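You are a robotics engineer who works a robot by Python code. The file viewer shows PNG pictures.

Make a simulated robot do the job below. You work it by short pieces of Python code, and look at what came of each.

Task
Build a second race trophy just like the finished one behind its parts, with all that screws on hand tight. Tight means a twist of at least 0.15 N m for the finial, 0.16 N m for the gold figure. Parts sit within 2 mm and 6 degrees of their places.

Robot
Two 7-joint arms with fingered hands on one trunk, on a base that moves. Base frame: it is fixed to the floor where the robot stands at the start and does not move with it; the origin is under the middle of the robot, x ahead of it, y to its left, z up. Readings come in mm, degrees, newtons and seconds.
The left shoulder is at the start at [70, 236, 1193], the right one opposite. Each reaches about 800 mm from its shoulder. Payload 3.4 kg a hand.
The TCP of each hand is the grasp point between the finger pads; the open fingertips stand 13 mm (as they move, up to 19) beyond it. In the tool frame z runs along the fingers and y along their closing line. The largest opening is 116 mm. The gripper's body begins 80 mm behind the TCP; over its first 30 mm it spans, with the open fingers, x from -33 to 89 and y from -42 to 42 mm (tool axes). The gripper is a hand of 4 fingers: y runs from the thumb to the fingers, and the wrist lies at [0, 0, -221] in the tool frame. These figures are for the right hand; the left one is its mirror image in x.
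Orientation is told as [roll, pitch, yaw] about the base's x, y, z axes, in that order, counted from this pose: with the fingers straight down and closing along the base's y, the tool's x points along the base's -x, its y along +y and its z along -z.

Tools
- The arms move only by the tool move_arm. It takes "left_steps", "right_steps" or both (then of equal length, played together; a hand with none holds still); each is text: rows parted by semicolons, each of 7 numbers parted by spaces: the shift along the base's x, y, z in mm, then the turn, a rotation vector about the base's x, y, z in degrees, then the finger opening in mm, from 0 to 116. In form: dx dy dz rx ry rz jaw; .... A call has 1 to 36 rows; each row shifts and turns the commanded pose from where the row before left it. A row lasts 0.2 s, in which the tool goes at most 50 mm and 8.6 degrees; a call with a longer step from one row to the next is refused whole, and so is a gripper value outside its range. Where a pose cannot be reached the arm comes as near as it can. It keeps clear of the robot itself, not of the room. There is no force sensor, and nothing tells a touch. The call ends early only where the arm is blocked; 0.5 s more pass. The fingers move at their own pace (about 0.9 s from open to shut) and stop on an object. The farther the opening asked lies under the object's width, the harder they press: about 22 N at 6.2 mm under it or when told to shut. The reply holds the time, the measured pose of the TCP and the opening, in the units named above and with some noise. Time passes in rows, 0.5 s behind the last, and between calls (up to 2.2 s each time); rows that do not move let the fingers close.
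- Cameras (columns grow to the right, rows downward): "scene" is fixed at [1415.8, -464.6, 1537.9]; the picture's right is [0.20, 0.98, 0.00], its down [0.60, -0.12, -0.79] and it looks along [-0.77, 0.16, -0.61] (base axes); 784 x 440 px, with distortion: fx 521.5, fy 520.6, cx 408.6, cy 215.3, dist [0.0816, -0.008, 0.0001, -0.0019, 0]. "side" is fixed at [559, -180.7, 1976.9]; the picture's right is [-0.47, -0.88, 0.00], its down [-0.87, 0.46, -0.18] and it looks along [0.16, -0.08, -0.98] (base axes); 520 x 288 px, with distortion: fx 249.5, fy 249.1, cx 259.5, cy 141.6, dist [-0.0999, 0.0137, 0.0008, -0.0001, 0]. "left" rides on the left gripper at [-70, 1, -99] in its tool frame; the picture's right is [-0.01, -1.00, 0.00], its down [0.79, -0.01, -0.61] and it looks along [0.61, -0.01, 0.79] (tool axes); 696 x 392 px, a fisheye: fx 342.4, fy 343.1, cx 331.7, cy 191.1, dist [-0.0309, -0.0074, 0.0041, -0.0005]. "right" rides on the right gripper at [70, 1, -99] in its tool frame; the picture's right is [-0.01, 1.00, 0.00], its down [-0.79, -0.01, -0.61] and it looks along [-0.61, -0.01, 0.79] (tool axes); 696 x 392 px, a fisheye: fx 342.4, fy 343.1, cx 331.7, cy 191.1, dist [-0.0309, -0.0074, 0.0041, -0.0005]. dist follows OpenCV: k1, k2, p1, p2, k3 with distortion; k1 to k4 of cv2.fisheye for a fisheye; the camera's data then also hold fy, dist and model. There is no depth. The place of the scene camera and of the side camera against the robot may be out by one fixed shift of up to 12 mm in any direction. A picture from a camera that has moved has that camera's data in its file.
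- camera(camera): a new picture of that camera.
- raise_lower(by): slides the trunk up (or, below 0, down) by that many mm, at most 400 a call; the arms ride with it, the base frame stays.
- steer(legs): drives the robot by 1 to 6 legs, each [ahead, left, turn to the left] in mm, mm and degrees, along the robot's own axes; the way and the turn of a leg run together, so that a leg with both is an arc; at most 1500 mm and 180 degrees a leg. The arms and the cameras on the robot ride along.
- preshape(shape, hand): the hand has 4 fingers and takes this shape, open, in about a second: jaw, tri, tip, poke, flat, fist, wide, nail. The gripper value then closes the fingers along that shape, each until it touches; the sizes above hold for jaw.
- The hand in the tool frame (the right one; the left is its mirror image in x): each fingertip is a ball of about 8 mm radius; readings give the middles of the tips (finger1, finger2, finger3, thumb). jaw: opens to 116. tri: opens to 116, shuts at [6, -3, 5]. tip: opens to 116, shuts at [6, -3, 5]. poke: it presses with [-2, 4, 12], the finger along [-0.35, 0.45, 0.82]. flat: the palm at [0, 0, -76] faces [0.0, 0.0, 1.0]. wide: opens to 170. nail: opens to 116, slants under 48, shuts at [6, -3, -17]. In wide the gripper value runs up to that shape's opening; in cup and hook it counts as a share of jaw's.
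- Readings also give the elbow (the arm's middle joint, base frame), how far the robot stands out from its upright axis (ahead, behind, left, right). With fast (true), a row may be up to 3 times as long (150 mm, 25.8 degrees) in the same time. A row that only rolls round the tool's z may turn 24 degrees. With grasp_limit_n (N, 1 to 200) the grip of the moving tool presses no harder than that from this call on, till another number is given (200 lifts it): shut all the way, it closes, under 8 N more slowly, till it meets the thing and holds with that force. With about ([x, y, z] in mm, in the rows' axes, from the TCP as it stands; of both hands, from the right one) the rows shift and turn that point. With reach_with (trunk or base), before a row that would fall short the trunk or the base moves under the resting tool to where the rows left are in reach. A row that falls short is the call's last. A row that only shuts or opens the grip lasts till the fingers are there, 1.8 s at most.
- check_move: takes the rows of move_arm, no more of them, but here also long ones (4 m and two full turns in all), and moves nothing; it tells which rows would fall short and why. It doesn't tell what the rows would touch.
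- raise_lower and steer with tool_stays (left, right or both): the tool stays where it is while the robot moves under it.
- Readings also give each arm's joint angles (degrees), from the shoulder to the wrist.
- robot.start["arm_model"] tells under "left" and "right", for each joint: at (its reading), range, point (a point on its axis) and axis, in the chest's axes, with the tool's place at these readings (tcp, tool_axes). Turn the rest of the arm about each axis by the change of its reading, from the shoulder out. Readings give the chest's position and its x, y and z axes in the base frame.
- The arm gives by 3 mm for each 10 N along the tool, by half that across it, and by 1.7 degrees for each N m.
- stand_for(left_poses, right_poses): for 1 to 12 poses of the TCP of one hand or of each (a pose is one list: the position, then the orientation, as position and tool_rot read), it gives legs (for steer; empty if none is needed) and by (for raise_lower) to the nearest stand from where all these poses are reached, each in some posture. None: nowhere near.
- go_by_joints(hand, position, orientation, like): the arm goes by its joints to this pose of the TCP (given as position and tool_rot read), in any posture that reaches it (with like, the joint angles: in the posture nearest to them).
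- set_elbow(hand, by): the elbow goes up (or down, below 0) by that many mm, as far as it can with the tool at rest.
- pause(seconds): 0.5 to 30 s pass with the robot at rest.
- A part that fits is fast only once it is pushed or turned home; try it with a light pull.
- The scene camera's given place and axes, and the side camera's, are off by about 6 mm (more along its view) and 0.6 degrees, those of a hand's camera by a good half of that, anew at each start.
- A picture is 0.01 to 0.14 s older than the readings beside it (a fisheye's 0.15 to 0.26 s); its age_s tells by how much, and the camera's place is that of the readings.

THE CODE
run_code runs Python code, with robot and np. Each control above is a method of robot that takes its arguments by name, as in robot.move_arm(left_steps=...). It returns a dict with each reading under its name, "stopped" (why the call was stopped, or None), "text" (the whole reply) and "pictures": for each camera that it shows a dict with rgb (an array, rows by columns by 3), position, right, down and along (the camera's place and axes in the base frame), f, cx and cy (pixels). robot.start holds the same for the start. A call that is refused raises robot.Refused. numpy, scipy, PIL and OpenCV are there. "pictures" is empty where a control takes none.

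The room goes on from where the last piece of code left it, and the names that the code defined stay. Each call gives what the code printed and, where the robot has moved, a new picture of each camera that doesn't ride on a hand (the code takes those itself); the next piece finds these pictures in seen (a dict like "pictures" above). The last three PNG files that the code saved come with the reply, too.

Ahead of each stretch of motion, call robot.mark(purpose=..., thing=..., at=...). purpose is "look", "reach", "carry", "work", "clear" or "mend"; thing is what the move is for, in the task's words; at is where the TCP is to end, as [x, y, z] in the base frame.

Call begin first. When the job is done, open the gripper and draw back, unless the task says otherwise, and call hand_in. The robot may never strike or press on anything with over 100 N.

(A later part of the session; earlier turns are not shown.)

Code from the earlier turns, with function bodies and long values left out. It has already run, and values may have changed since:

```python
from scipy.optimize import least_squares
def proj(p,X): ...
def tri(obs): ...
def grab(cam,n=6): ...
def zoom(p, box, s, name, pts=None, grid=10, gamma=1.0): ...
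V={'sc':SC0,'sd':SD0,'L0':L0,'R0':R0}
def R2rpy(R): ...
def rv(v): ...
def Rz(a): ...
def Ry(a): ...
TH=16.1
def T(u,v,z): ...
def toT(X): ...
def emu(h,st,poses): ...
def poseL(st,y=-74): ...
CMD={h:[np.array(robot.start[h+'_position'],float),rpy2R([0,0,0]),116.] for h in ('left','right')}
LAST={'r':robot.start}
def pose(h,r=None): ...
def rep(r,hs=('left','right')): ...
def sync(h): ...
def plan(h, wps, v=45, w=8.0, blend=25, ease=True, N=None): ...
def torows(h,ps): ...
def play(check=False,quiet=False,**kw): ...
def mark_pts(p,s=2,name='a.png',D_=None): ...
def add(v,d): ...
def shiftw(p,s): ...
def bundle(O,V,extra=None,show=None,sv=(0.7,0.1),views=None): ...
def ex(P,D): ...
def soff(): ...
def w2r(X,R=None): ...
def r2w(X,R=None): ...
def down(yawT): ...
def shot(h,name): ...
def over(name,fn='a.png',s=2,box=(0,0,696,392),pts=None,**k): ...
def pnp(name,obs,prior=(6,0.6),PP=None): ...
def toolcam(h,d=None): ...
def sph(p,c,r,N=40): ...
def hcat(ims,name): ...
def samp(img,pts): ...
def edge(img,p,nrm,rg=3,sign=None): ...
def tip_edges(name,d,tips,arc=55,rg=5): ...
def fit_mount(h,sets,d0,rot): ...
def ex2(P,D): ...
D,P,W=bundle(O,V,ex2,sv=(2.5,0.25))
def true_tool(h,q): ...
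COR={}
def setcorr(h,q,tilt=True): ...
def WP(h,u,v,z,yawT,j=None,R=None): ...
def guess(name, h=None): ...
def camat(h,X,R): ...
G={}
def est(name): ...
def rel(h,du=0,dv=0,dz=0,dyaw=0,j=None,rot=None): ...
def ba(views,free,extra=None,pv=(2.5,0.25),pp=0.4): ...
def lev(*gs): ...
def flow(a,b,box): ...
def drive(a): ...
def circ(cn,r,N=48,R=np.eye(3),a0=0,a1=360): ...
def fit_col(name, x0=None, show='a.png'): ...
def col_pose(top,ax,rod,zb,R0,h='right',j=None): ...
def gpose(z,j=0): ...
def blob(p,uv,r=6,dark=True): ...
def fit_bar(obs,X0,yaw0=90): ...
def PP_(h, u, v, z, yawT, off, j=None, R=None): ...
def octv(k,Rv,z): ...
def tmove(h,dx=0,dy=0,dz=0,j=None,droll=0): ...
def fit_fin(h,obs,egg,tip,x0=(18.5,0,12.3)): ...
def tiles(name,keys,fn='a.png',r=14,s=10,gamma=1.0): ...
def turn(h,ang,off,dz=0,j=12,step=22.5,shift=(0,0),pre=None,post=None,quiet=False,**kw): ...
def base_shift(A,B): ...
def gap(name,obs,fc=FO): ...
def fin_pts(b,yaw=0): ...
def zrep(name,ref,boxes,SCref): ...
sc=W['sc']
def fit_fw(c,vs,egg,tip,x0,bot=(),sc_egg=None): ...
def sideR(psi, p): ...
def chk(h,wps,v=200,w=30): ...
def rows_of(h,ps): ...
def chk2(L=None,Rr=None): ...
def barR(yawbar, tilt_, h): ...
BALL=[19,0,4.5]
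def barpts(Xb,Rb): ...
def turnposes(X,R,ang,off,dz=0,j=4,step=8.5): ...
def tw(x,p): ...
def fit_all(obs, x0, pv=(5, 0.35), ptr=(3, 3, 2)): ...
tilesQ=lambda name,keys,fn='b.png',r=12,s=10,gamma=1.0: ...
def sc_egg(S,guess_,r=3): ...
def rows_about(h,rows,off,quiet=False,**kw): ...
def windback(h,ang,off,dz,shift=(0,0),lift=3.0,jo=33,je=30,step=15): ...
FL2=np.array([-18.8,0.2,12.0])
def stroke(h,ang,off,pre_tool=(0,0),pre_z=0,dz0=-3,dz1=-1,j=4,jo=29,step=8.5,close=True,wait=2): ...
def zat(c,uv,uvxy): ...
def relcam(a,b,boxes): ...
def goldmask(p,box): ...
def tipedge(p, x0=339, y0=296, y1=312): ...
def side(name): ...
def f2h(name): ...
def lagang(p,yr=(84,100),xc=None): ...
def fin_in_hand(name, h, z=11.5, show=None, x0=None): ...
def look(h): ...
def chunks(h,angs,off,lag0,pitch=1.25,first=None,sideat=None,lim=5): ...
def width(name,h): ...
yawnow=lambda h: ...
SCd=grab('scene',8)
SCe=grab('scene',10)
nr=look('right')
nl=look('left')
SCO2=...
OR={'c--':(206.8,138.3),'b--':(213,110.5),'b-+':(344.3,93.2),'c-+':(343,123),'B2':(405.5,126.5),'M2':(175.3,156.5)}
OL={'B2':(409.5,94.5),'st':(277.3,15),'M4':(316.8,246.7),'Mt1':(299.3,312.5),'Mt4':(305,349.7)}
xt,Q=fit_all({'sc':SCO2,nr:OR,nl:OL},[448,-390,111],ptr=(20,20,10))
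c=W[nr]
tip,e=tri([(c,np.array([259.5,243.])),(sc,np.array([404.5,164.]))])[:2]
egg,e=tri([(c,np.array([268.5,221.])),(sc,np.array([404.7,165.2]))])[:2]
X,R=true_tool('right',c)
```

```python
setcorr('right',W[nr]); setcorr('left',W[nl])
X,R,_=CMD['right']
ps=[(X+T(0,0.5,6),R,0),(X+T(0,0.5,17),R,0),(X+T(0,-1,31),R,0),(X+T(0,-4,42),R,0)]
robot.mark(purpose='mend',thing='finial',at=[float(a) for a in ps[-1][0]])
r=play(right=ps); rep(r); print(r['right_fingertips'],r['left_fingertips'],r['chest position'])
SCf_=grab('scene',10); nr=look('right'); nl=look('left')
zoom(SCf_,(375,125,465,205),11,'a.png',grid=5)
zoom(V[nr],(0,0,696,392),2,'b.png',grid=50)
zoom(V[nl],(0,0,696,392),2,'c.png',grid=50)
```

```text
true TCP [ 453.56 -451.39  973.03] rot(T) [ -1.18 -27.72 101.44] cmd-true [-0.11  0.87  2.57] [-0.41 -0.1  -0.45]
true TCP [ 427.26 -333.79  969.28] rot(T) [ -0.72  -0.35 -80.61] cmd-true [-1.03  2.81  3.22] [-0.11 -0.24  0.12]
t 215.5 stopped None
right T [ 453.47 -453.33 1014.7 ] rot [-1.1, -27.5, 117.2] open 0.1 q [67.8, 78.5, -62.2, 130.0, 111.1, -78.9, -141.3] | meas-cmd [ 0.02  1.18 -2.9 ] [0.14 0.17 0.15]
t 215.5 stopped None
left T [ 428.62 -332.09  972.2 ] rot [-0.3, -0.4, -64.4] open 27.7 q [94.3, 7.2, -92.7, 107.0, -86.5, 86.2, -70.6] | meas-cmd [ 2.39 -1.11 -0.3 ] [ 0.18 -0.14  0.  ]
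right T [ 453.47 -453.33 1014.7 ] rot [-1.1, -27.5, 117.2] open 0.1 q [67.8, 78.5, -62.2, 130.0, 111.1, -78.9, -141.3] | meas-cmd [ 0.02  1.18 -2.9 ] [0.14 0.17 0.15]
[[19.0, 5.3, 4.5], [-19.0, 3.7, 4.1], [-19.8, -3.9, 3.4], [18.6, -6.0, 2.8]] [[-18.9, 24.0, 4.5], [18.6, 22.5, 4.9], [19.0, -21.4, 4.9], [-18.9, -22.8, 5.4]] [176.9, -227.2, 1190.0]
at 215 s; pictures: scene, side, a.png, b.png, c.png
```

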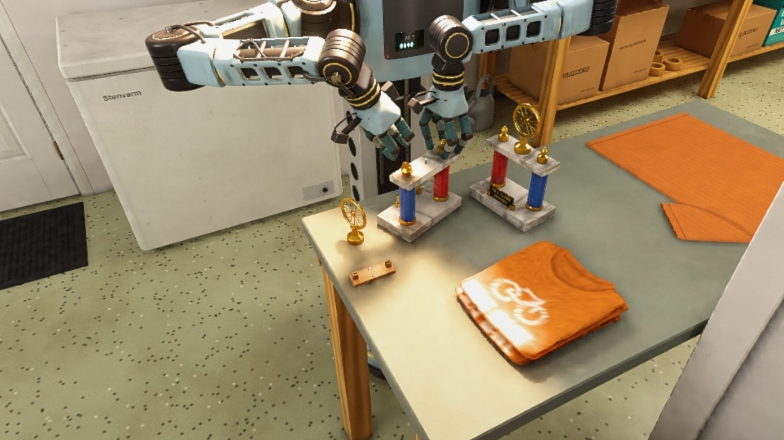

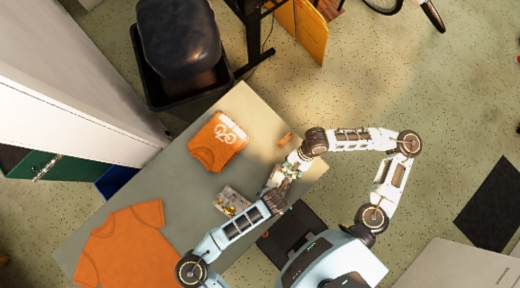

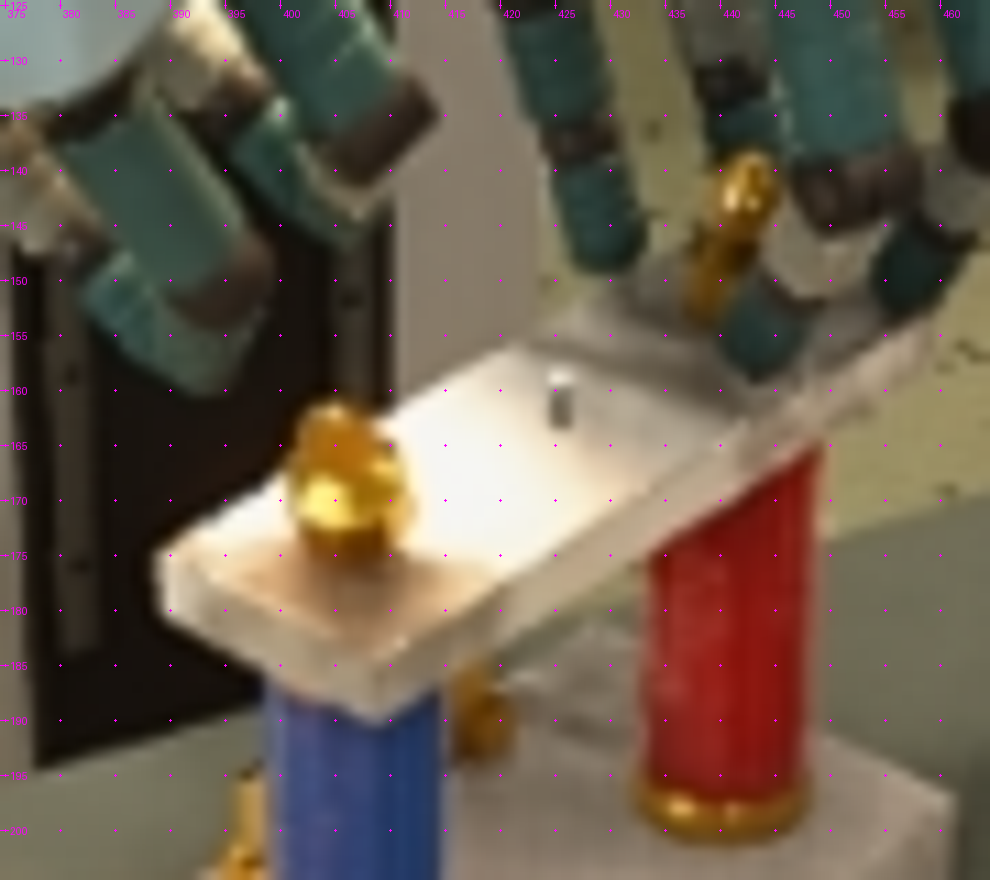

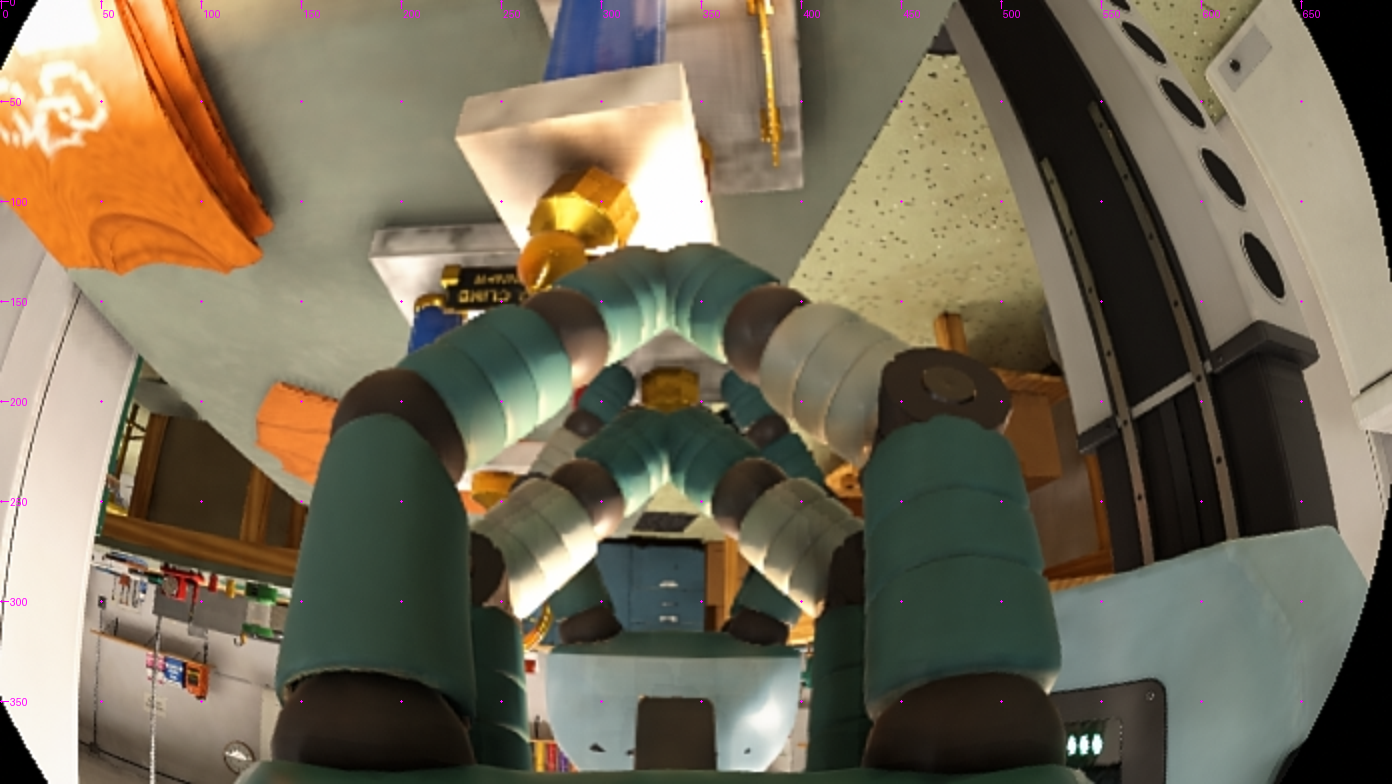

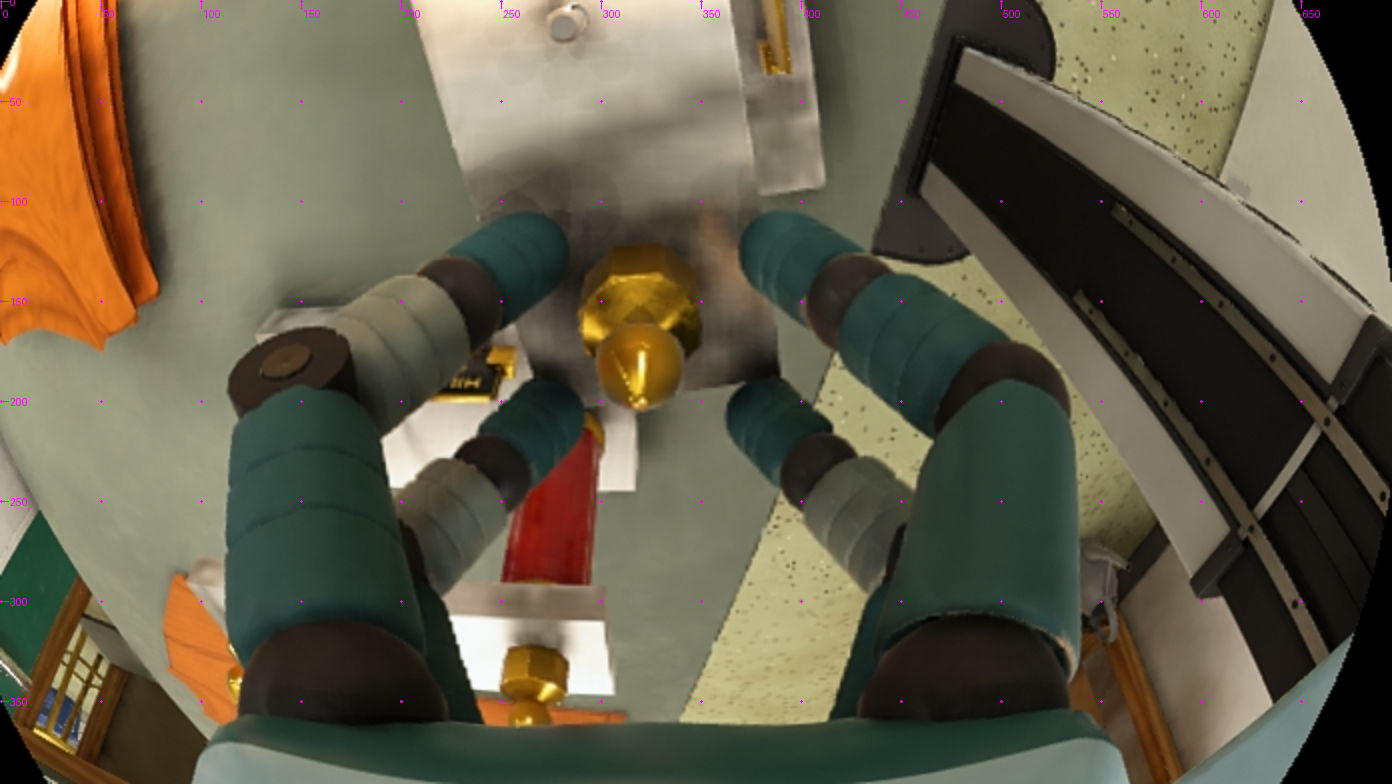

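```python
zoom(V[nr],(245,70,335,160),12,'a.png',grid=5,gamma=1.0)
hcat([zoom(V[nr],bx,8,None,grid=5) for bx in [(220,40,245,75),(330,24,355,58),(388,80,413,105),(176,105,205,140)]],'b.png')
zoom(SCf_,(395,155,418,183),30,'c.png',grid=5)
```

```text
at 215 s; pictures: a.png, b.png, c.png
```

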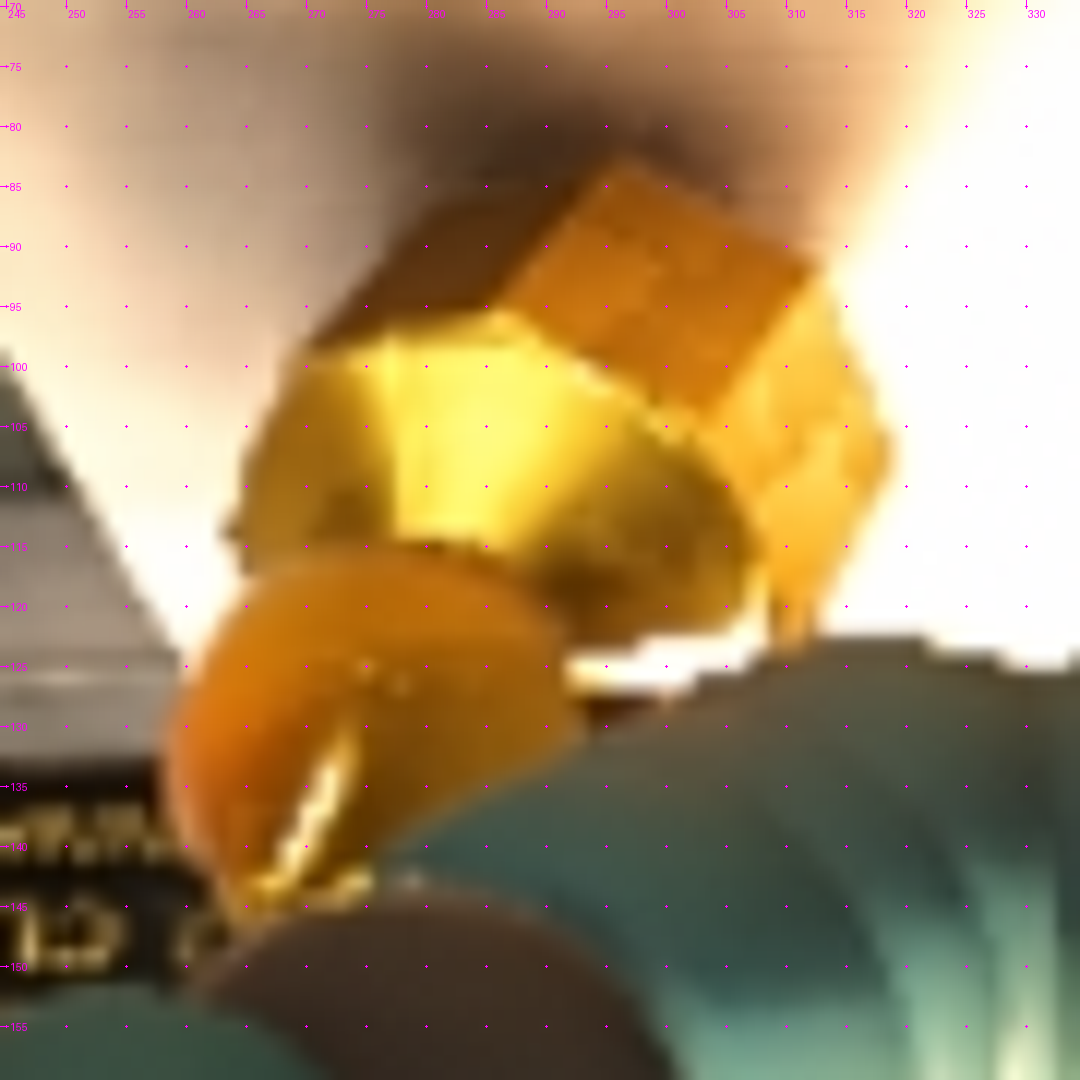

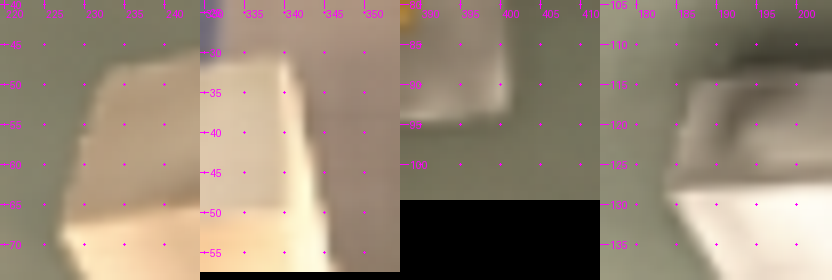

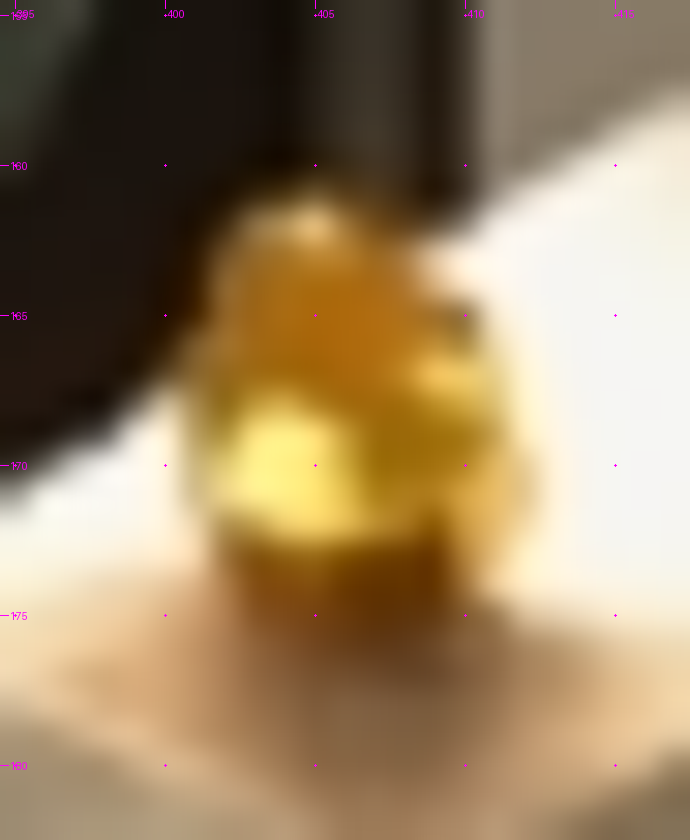

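```python
OR={'c--':(227,67.3),'b--':(232.3,48),'b-+':(341,30.8),'c-+':(340.3,49.5),'B2':(401.5,93.5),'M2':(183.5,128.5)}
SCO2={'B1':(375.8,214.3),'B4':(409.3,233.5),'B3':(461.8,197.5),'c--':(408.4,184.5),'c-+':(388.8,174.8),'st':(425.4,158.8)}
xt,Q=fit_all({'sc':SCO2,nr:OR},[450.7,-389.2,110.3],ptr=(2,2,1.5)); c=W[nr]
tops=[(286.3,95.3),(303.3,104.3),(269.5,99),(263,114),(308.5,119)]; bots=[(296.3,82.3),(312.8,91.7),(319.3,107),(280,86.8)]
def un(x): return T(*x[:3]),rv(T(x[3],x[4],0))@Rz(TH+x[5])
def ff(x):
    b,R=un(x); pv=proj(c,[b+R@octv(k,11.45,11.56) for k in range(8)]); pb=proj(c,[b+R@octv(k,11.45,0) for k in range(8)]); r=[]
    for S_,pp in ((tops,pv),(bots,pb)):
        for uv in S_: d=pp-uv; r.append(d[np.argmin((d**2).sum(1))]/0.6)
    r.append((proj(c,b+R@[0,0,23.35])[0]-(275.7,131.5))/0.7); r.append((proj(sc,b+R@[0,0,23.35])[0]-(405.1,165))/0.4); r.append((proj(c,b+R@[0,0,34])[0]-(265.8,146))/1.5)
    return np.concatenate(r)
s=min([least_squares(ff,[468,-439,965,20,20,y],loss='soft_l1') for y in (0,15,30)],key=lambda s:s.cost); b1,R1=un(s.x); ax=toT(R1[:,2])
print(s.x,np.std(s.fun),'axis',ax,'tilt',np.degrees(np.arccos(ax[2])),'heading',np.degrees(np.arctan2(ax[1],ax[0])))
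E=toT(b1+R1@[0,0,23.35]); print('egg',E,'rod tip in finial',R1.T@(Q['rBt']-b1),'lowest rim',min((b1+R1@octv(k,11.45,0))[2] for k in range(8)))
setcorr('right',c)
zoom(V[nr],(245,70,335,160),10,'a.png',grid=5,pts=proj(c,[b1+R1@octv(k,11.45,t) for k in range(8) for t in (0,11.56)]+list(sph(c,b1+R1@[0,0,23.35],7.1,16))+[Q['rBt']]))
```

```text
trophy [ 450.28 -389.24  110.72] bar off [ 0.63  0.81 -0.21] rodA [ 431.36 -337.34  968.  ] rodB [ 468.88 -440.34  968.  ] stud [ 450.9  -388.43  967.3 ]
sc {'B1': [0.2, 0.4], 'B4': [0.2, 0.2], 'B3': [-0.7, -0.9], 'c--': [0.0, -0.1], 'c-+': [-0.0, -0.4], 'st': [-0.2, -0.1]}
R53 {'c--': [-0.4, 0.6], 'b--': [0.4, -0.1], 'b-+': [-0.3, -1.1], 'c-+': [0.4, 0.2], 'B2': [-0.6, 0.5], 'M2': [0.5, -0.3]}
R53 d [ 0.2   1.19 -1.3 ] TCP [ 453.69 -454.09 1014.02] [ -1.07 -27.86 101.37]
[ 469.26 -440.55  963.8    15.94   19.56   34.56] 1.3742677998669433 axis [ 0.33 -0.27  0.9 ] tilt 25.23595953079903 heading -39.17707178185535
egg [ 476.98 -446.84  984.92] rod tip in finial [-0.69  2.07  3.62] lowest rim 958.9439518510258
true TCP [ 453.69 -454.09 1014.02] rot(T) [ -1.07 -27.86 101.37] cmd-true [-0.24 -0.43  3.58] [-0.53 -0.22 -0.43]
at 215 s; pictures: a.png
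```

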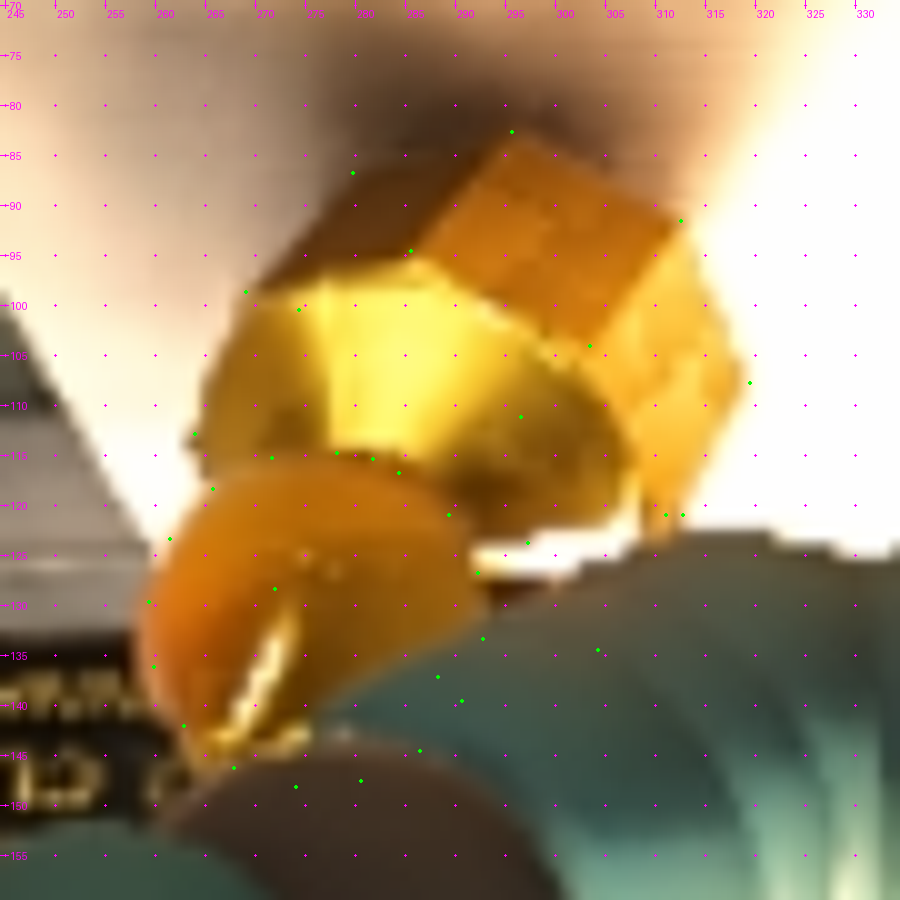

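```python
UP=[-19,0,4.5]; Rn=barR(122,26,'right')
w1=PP_('right',490,-463,1012,0,UP,3,R=Rn); w2=PP_('right',489,-462,986.5,0,UP,3,R=Rn)
ps=plan('right',[w1,w2],v=16,w=7,blend=6)
for X,R,j in ps: print(toT(X-COR['right'][0]+R@UP).round(0),toT(X-COR['right'][0]+R@BALL).round(0))
play(right=ps,check=True)
```

```text
[ 456. -439. 1018.] [ 464. -472. 1000.]
[ 468. -447. 1016.] [ 480. -479.  999.]
[ 480. -456. 1014.] [ 495. -486.  997.]
[ 489. -462. 1009.] [ 507. -492.  993.]
[ 489. -462.  994.] [ 507. -491.  978.]
[ 489. -462.  986.] [ 507. -491.  970.]
6 rows: every row is in reach
right fingertips at the last pose, as now bent (base frame): [[620.0, -334.0, 971.0], [595.0, -310.0, 988.0], [601.0, -304.0, 988.0], [626.0, -326.0, 972.0]]
at 215 s; pictures: scene, side
```

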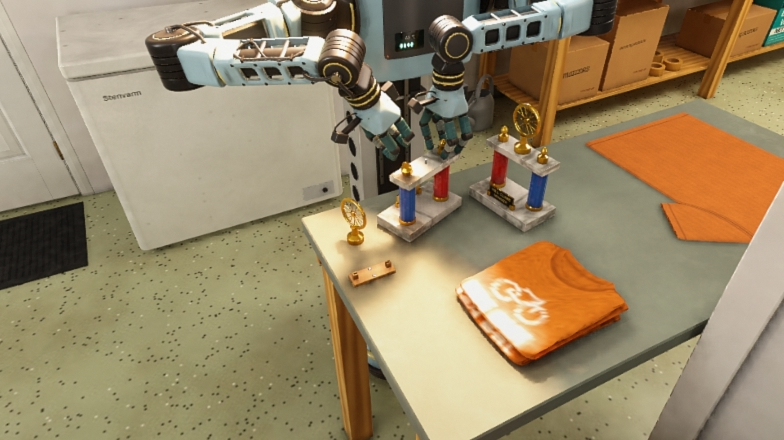

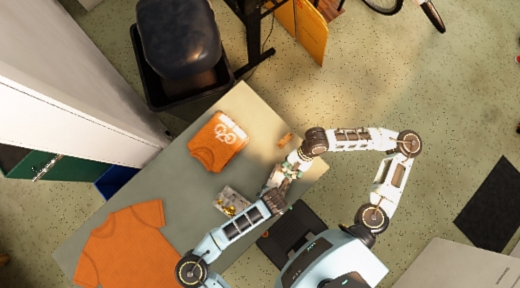

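```python
w1=PP_('right',493,-466,1012,0,UP,3.5,R=Rn); w2=PP_('right',489.5,-462.5,986.5,0,UP,3.5,R=Rn)
ps=plan('right',[w1,w2],v=14,w=7,blend=6); ps=[(X,R,3.5) for X,R,j in ps]
robot.mark(purpose='mend',thing='finial',at=[float(a) for a in ps[-1][0]])
r=play(right=ps); print(r['right_fingertips'],r['chest position'])
SCg_=grab('scene',10); nr=look('right')
zoom(SCg_,(375,125,465,205),11,'a.png',grid=5)
over(nr,'b.png',pts=list(Q.values())+[T(*E),P['M2'],P['M1'],P['Mt1'],P['mhub']])
```

```text
t 217.4 stopped None
right T [ 500.82 -477.51  982.8 ] rot [0.3, -25.6, 137.8] open 2.6 q [66.9, 64.5, -64.2, 109.8, 107.5, -92.6, -167.2] | meas-cmd [ 1.46  1.57 -3.  ] [-0.02  0.24  0.26]
[[19.6, 10.0, 4.7], [-18.4, 9.9, 5.0], [-19.4, -9.6, 5.3], [18.1, -9.5, 5.0]] [177.2, -227.2, 1190.0]
at 217 s; pictures: scene, side, a.png, b.png
```

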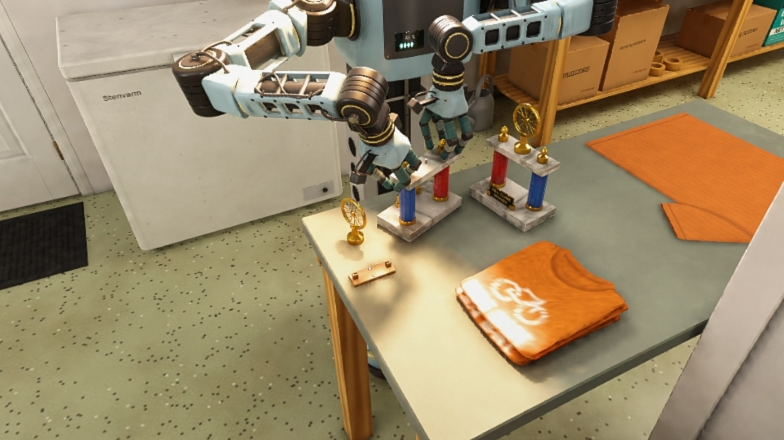

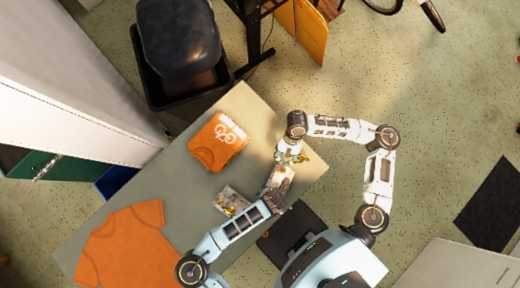

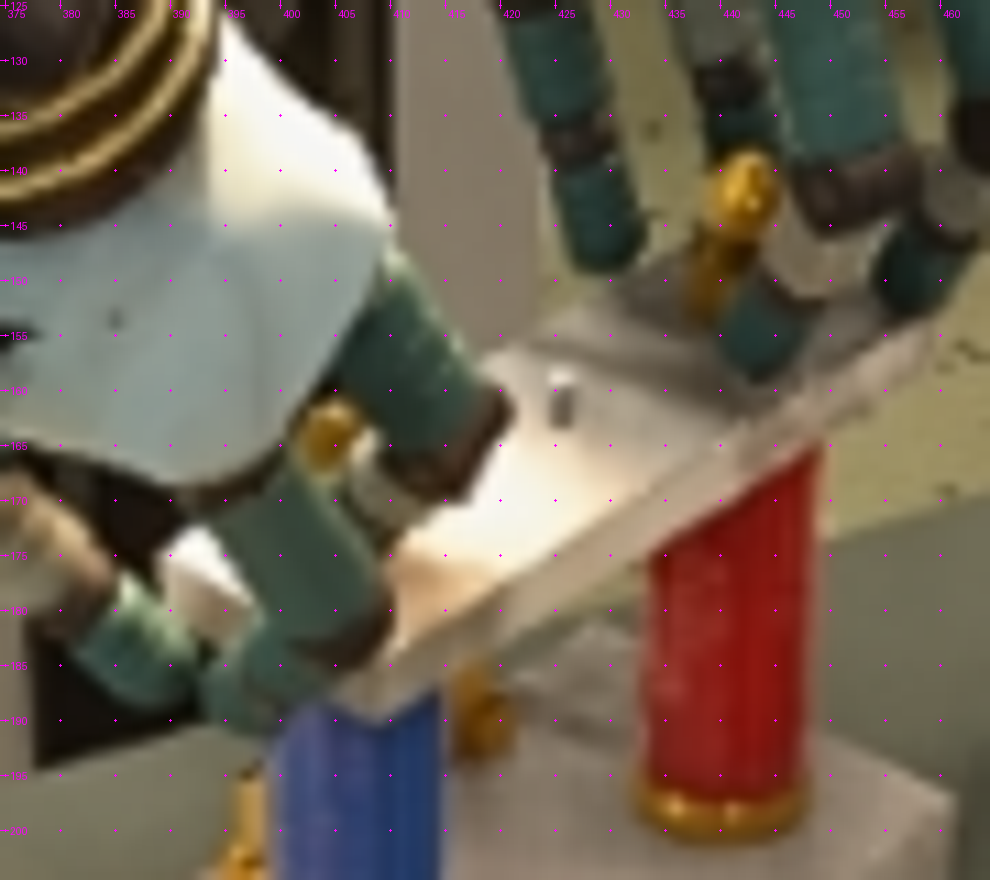

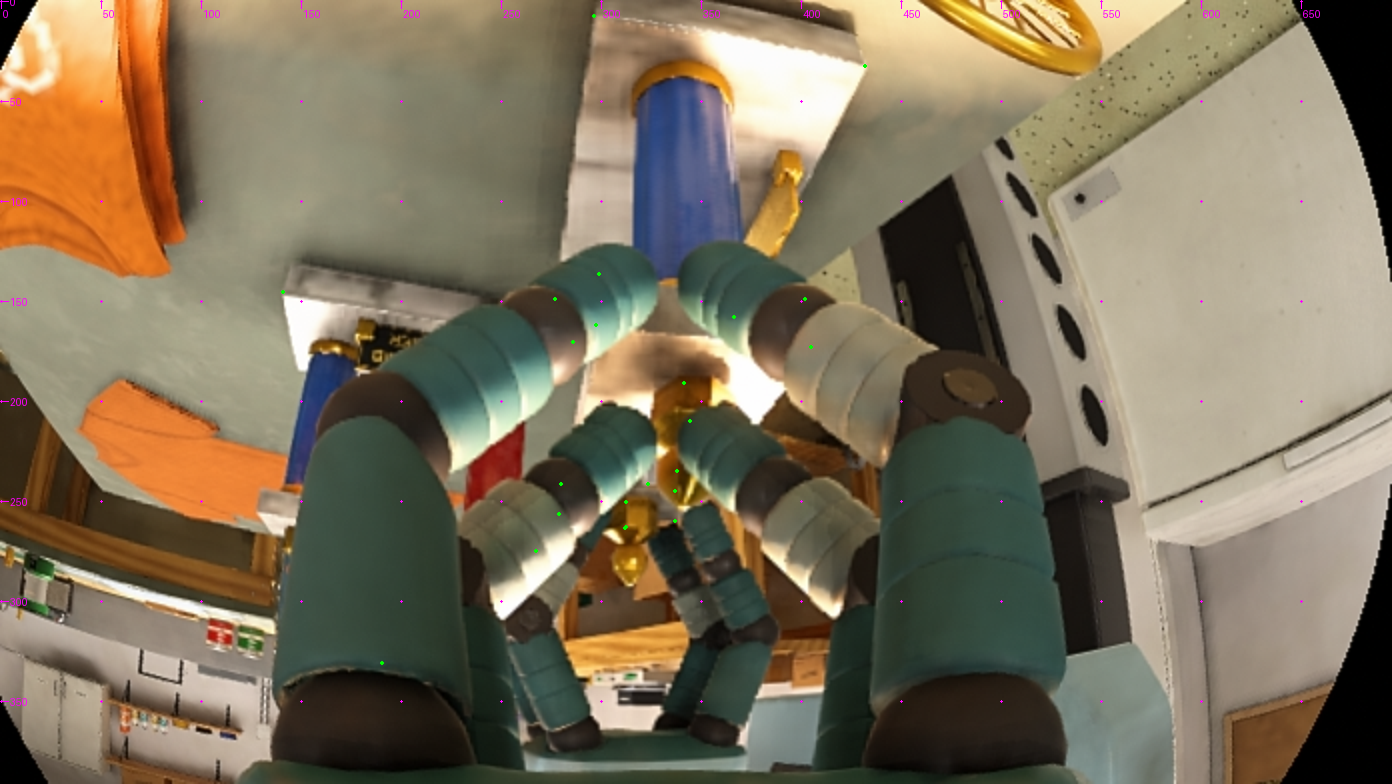

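```python
X,R,_=CMD['right']; d=T(-15.3,11.8,0.3)
ps=[(X+d*f_,R,3.5) for f_ in (0.25,0.5,0.7,0.87,1.0)]
r=play(right=ps)
SCh=grab('scene',10); nr=look('right')
zoom(SCh,(375,125,465,205),11,'a.png',grid=5)
over(nr,'b.png',s=6,box=(240,130,430,310),grid=10,pts=list(Q.values())+list(sph(est(nr),T(469,-440.4,985),7.1,16))+[T(469,-440.4,996)])
```

```text
t 218.7 stopped None
right T [ 483.86 -465.23  982.5 ] rot [0.3, -25.6, 137.7] open 2.7 q [66.2, 65.6, -63.9, 114.6, 107.6, -91.1, -163.8] | meas-cmd [-0.2   2.06 -3.6 ] [-0.02  0.24  0.16]
at 219 s; pictures: scene, side, a.png, b.png
```

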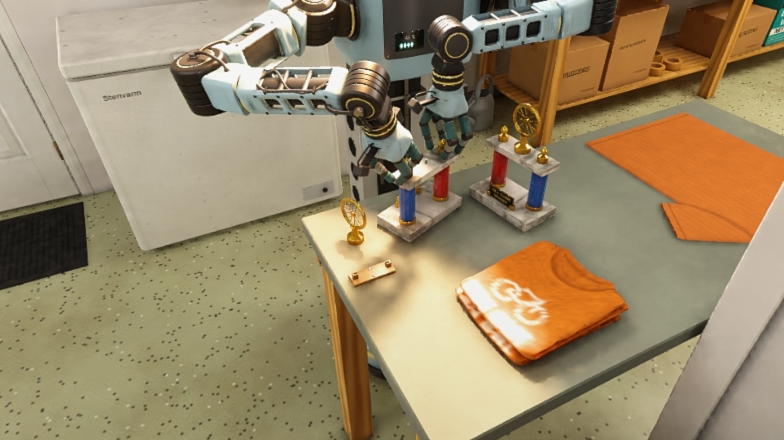

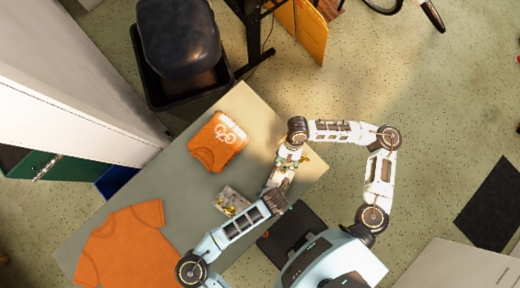

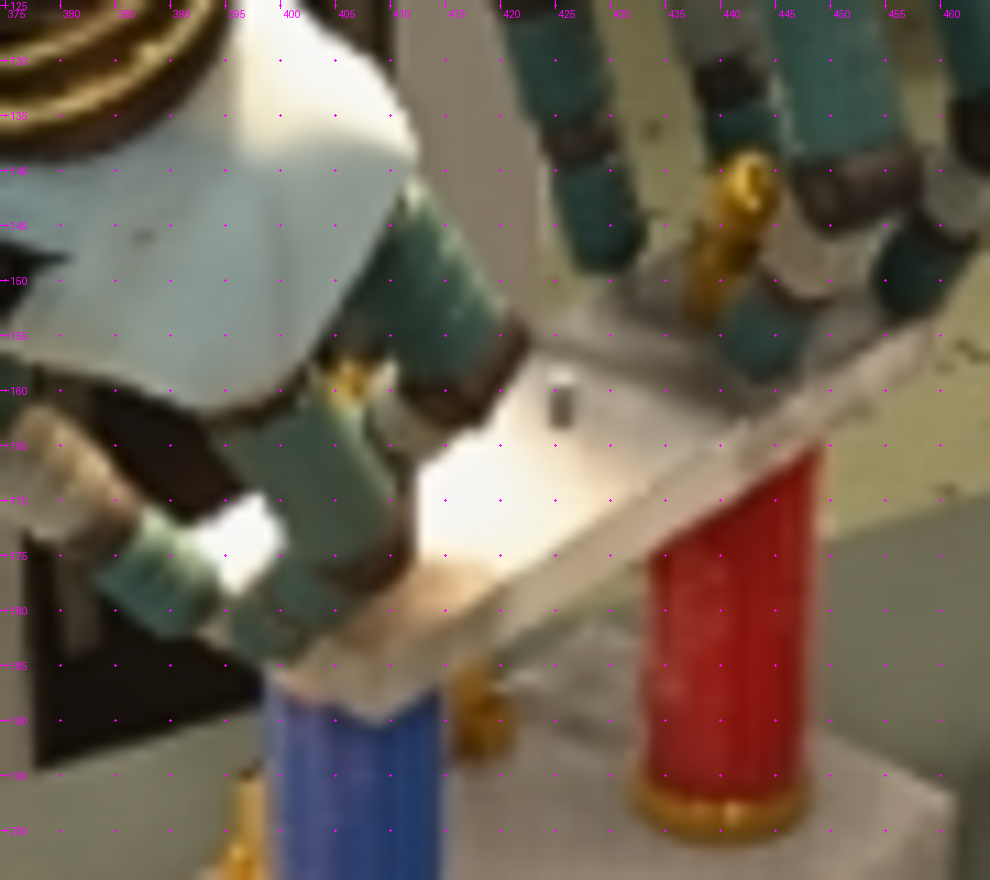

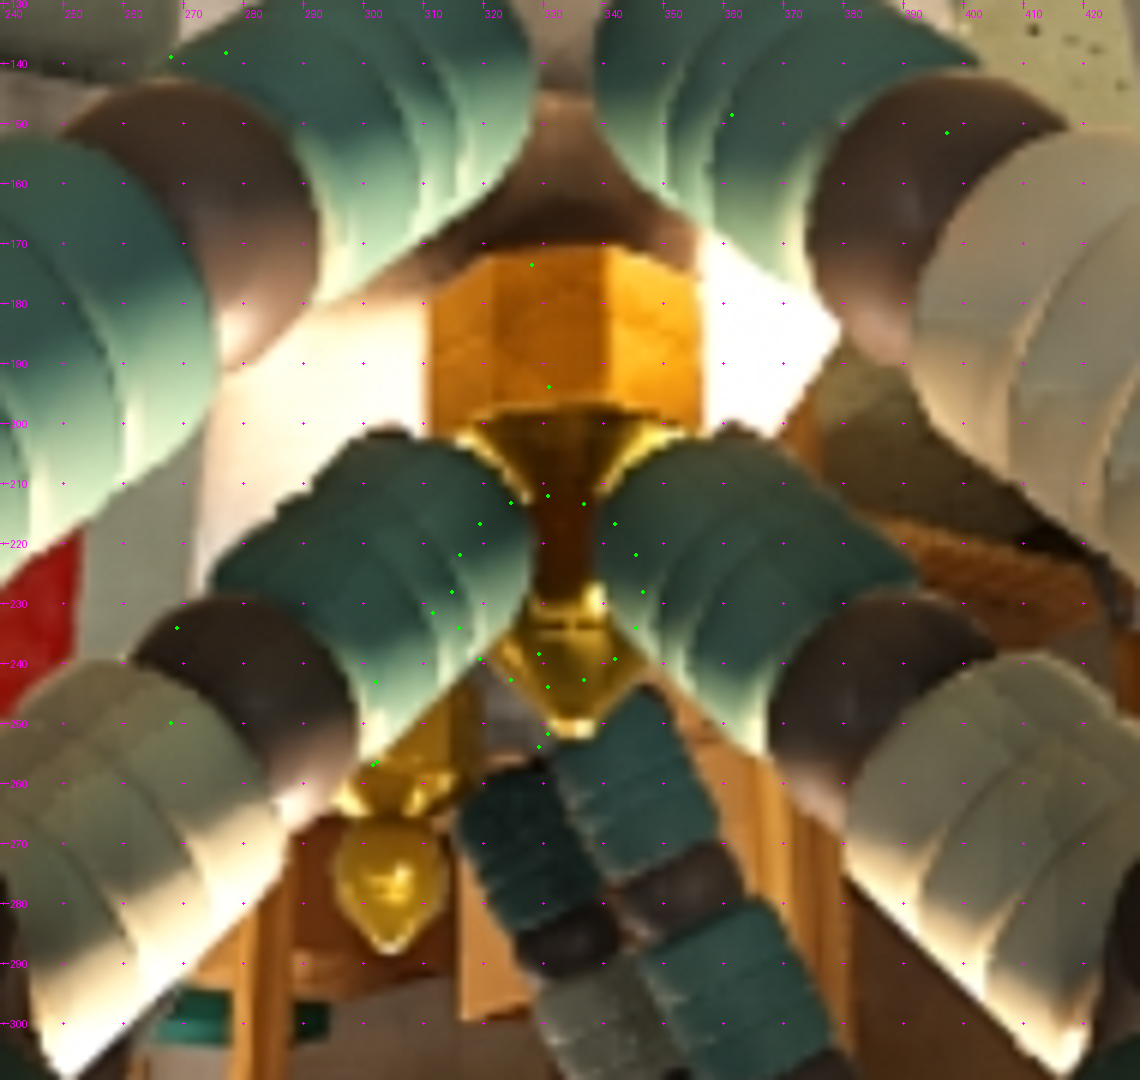

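```python
nl=look('left'); zoom(V[nl],(275,110,365,215),10,'a.png',grid=5,gamma=0.6)
hcat([zoom(V[nl],bx,8,None,grid=5) for bx in [(398,80,423,105),(375,178,400,203),(265,0,298,28),(305,232,328,255),(290,300,315,355)]],'c.png')
print(toT(CMD['left'][0]),toT(pose('left')[0]))
```

```text
[ 426.23 -330.98  972.5 ] [ 428.88 -332.27  972.3 ]
at 219 s; pictures: a.png, c.png
```

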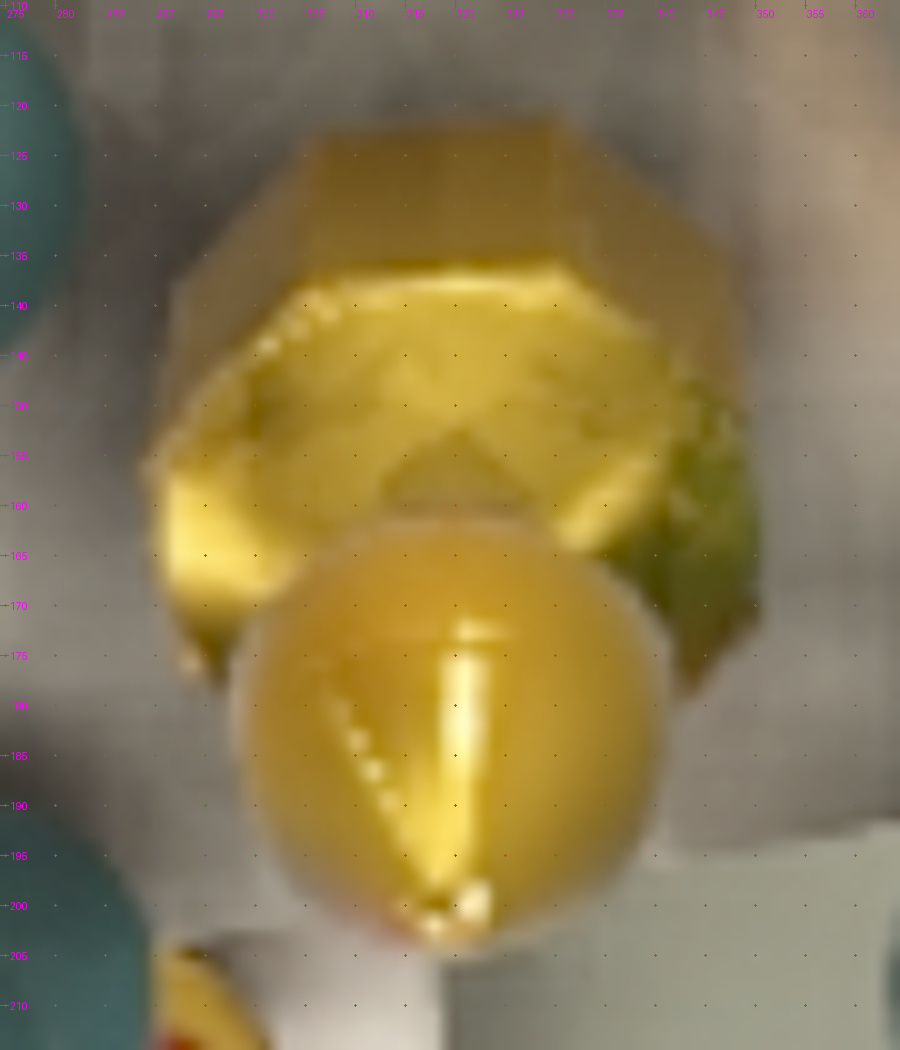

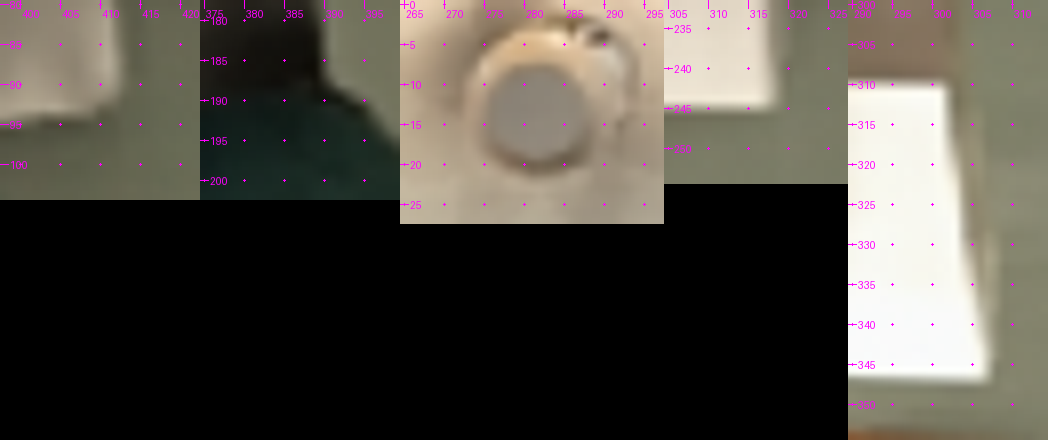

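```python
OL={'B2':(412.3,92.7),'st':(281.7,13.2),'M4':(318.3,245),'Mt1':(301.8,309.8),'Mt4':(307,347.3)}
xt,Q=fit_all({'sc':SCO2,'R53':OR,nl:OL},[450.5,-389.2,110.5],ptr=(2,2,1.5)); c=W[nl]
b3,Rf3=fit_fw(c,[(330.7,135.5),(304.8,137.3),(288.3,155.5),(349.3,151),(351,172.5),(292.7,176.5)],(319.5,183.5),(320,200.5),[431,-337,957],bot=[(305.5,123),(330,121.3),(291.7,139),(347.7,135.5)])
X,R=true_tool('left',c); print('in tool',R.T@(b3-X),'rod',R.T@(Q['rAt']+[0,0,-10.7]-X),'yaw',R2rpy(Rz(-TH)@R)); setcorr('left',c)
```

```text
trophy [ 450.19 -389.15  110.72] bar off [ 1.02  0.7  -0.27] rodA [ 431.27 -337.24  968.  ] rodB [ 468.79 -440.25  968.  ] stud [ 451.21 -388.45  967.3 ]
sc {'B1': [0.2, 0.3], 'B4': [0.2, 0.2], 'B3': [-0.7, -0.9], 'c--': [0.1, -0.0], 'c-+': [0.0, -0.4], 'st': [-0.1, -0.1]}
R53 {'c--': [-0.4, 0.6], 'b--': [0.4, -0.1], 'b-+': [-0.3, -1.1], 'c-+': [0.5, 0.2], 'B2': [-0.5, 0.4], 'M2': [0.5, -0.3]}
L49 {'B2': [-0.1, -0.1], 'st': [0.1, 0.0], 'M4': [0.3, 0.0], 'Mt1': [-0.3, 0.1], 'Mt4': [0.1, -0.0]}
R53 d [ 0.44 -0.13 -0.02] TCP [ 454.01 -454.2  1014.08] [ -0.98 -27.91 101.35]
L49 d [1.48 0.72 1.47] TCP [ 428.65 -332.99  970.82] [ -0.76  -0.3  -80.62]
finial [ 432.   -339.33  960.66   13.31    0.86    0.16] rms 0.7722404382076803
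in tool [-6.75  2.4  10.16] rod [-4.55  2.07 13.52] yaw [ -0.76  -0.3  -80.62]
true TCP [ 428.65 -332.99  970.82] rot(T) [ -0.76  -0.3  -80.62] cmd-true [-2.42  2.01  1.68] [-0.15 -0.29  0.12]
at 219 s; pictures: none, as the robot has not moved
```

```python
print(nr); cr=est(nr)
tilesQ(nr,['B1','B4','M2'],'a.png')
print('right cam tip',zat(cr,(304.3,288.3),toT(Q['rAt'])[:2]),'f1 tip',zat(cr,(334.7,252.7),toT(Q['rBt'])[:2]))
e,res=tri([(W[nl],np.array([319.5,183.5])),(sc,np.array([442.4,141.8])),(cr,np.array([304.5,275.5]))])[:2]; print('egg',toT(e),res)
zoom(SCh,(430,132,455,160),30,'b.png',grid=5,pts=proj(sc,fin_pts(Q['rAt']+[0,0,-10.7],TH+13)))
```

```text
R55
right cam tip (np.float64(992.6374647353623), np.float64(2.018057263256656)) f1 tip (np.float64(996.3617423026377), np.float64(1.6056224515073079))
egg [ 431.93 -339.38  983.61] [array([ 0.8, -0.3]), array([-0.7, -0.1]), array([-2.1,  0.4])]
at 219 s; pictures: a.png, b.png
```

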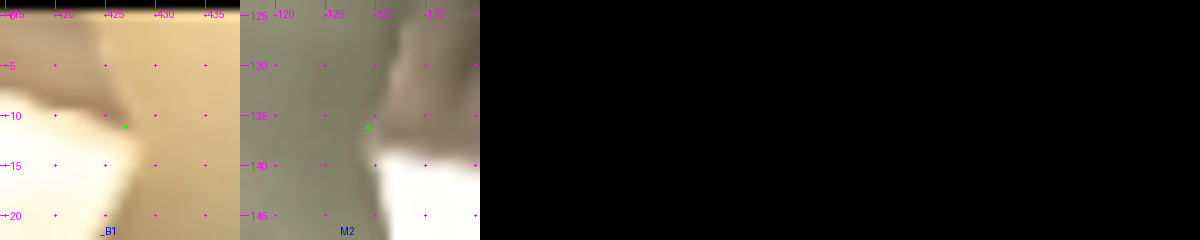

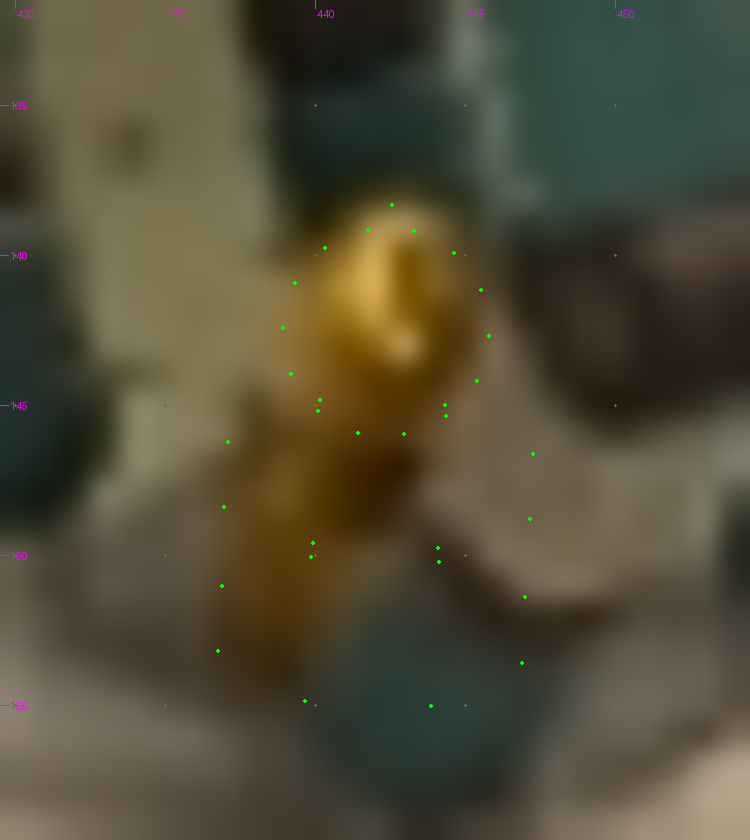

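```python
w1=rel('right',du=8,dv=-12,dz=10); w2=WP('right',478,-515,1035,68,34)
psR=plan('right',[w1,w2],v=14,w=8,blend=8)
w=tmove('left',12.9,2.2,-1.2,j=29,droll=4); Xl,Rl,_=w
Rl0=CMD['left'][1]; c_=Xl+Rl0@FL2; w=(c_-Rl@FL2,Rl,29)
psL=plan('left',[w],v=4,N=4)
play(left=psL,right=psR,check=True)
robot.mark(purpose='reach',thing='finial',at=[float(a) for a in w[0]])
r=play(left=psL,right=psR); print(r['left_fingertips'],r['chest position'])
nl=look('left'); x,y,lag=fin_in_hand(nl,'left'); sz=np.sqrt(width(nl,'left')); print('size',sz,'yaw',yawnow('left'))
nr=look('right')
zoom(V[nl],(260,70,395,190),9,'a.png',grid=5,gamma=0.6)
over(nr,'b.png',pts=list(Q.values()))
SCi=grab('scene',10); zoom(SCi,(375,125,465,205),11,'c.png',grid=5)
```

```text
10 rows: every row is in reach
left fingertips at the last pose, as now bent (base frame): [[528.0, -194.0, 966.0], [509.0, -161.0, 966.0], [469.0, -184.0, 966.0], [488.0, -217.0, 967.0]]
right fingertips at the last pose, as now bent (base frame): [[590.0, -379.0, 1031.0], [594.0, -341.0, 1031.0], [614.0, -343.0, 1031.0], [609.0, -380.0, 1031.0]]
t 221.3 stopped None
left T [ 426.37 -320.41  972.2 ] rot [-0.5, -0.4, -60.3] open 28.1 q [94.4, 10.0, -92.5, 109.9, -86.3, 86.2, -66.6] | meas-cmd [ 1.38 -2.25 -1.37] [0.09 0.05 0.1 ]
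right T [ 479.41 -515.99 1035.9 ] rot [-0.4, -0.2, 83.4] open 32.1 q [79.2, 68.7, -64.3, 127.7, 95.9, -104.4, -98.8] | meas-cmd [ 1.65 -0.55 -2.68] [ 0.6  -0.06 -0.27]
[[-18.9, 24.0, 4.5], [19.1, 21.7, 4.6], [19.2, -23.2, 5.2], [-18.9, -22.8, 5.4]] [177.9, -226.3, 1188.7]
L50 finial x,y [-19.47  -0.16] lag (CCW from above) 0.5 res 0.34
size 65.88152349455979 yaw -76.5
at 221 s; pictures: scene, side, a.png, b.png, c.png
```

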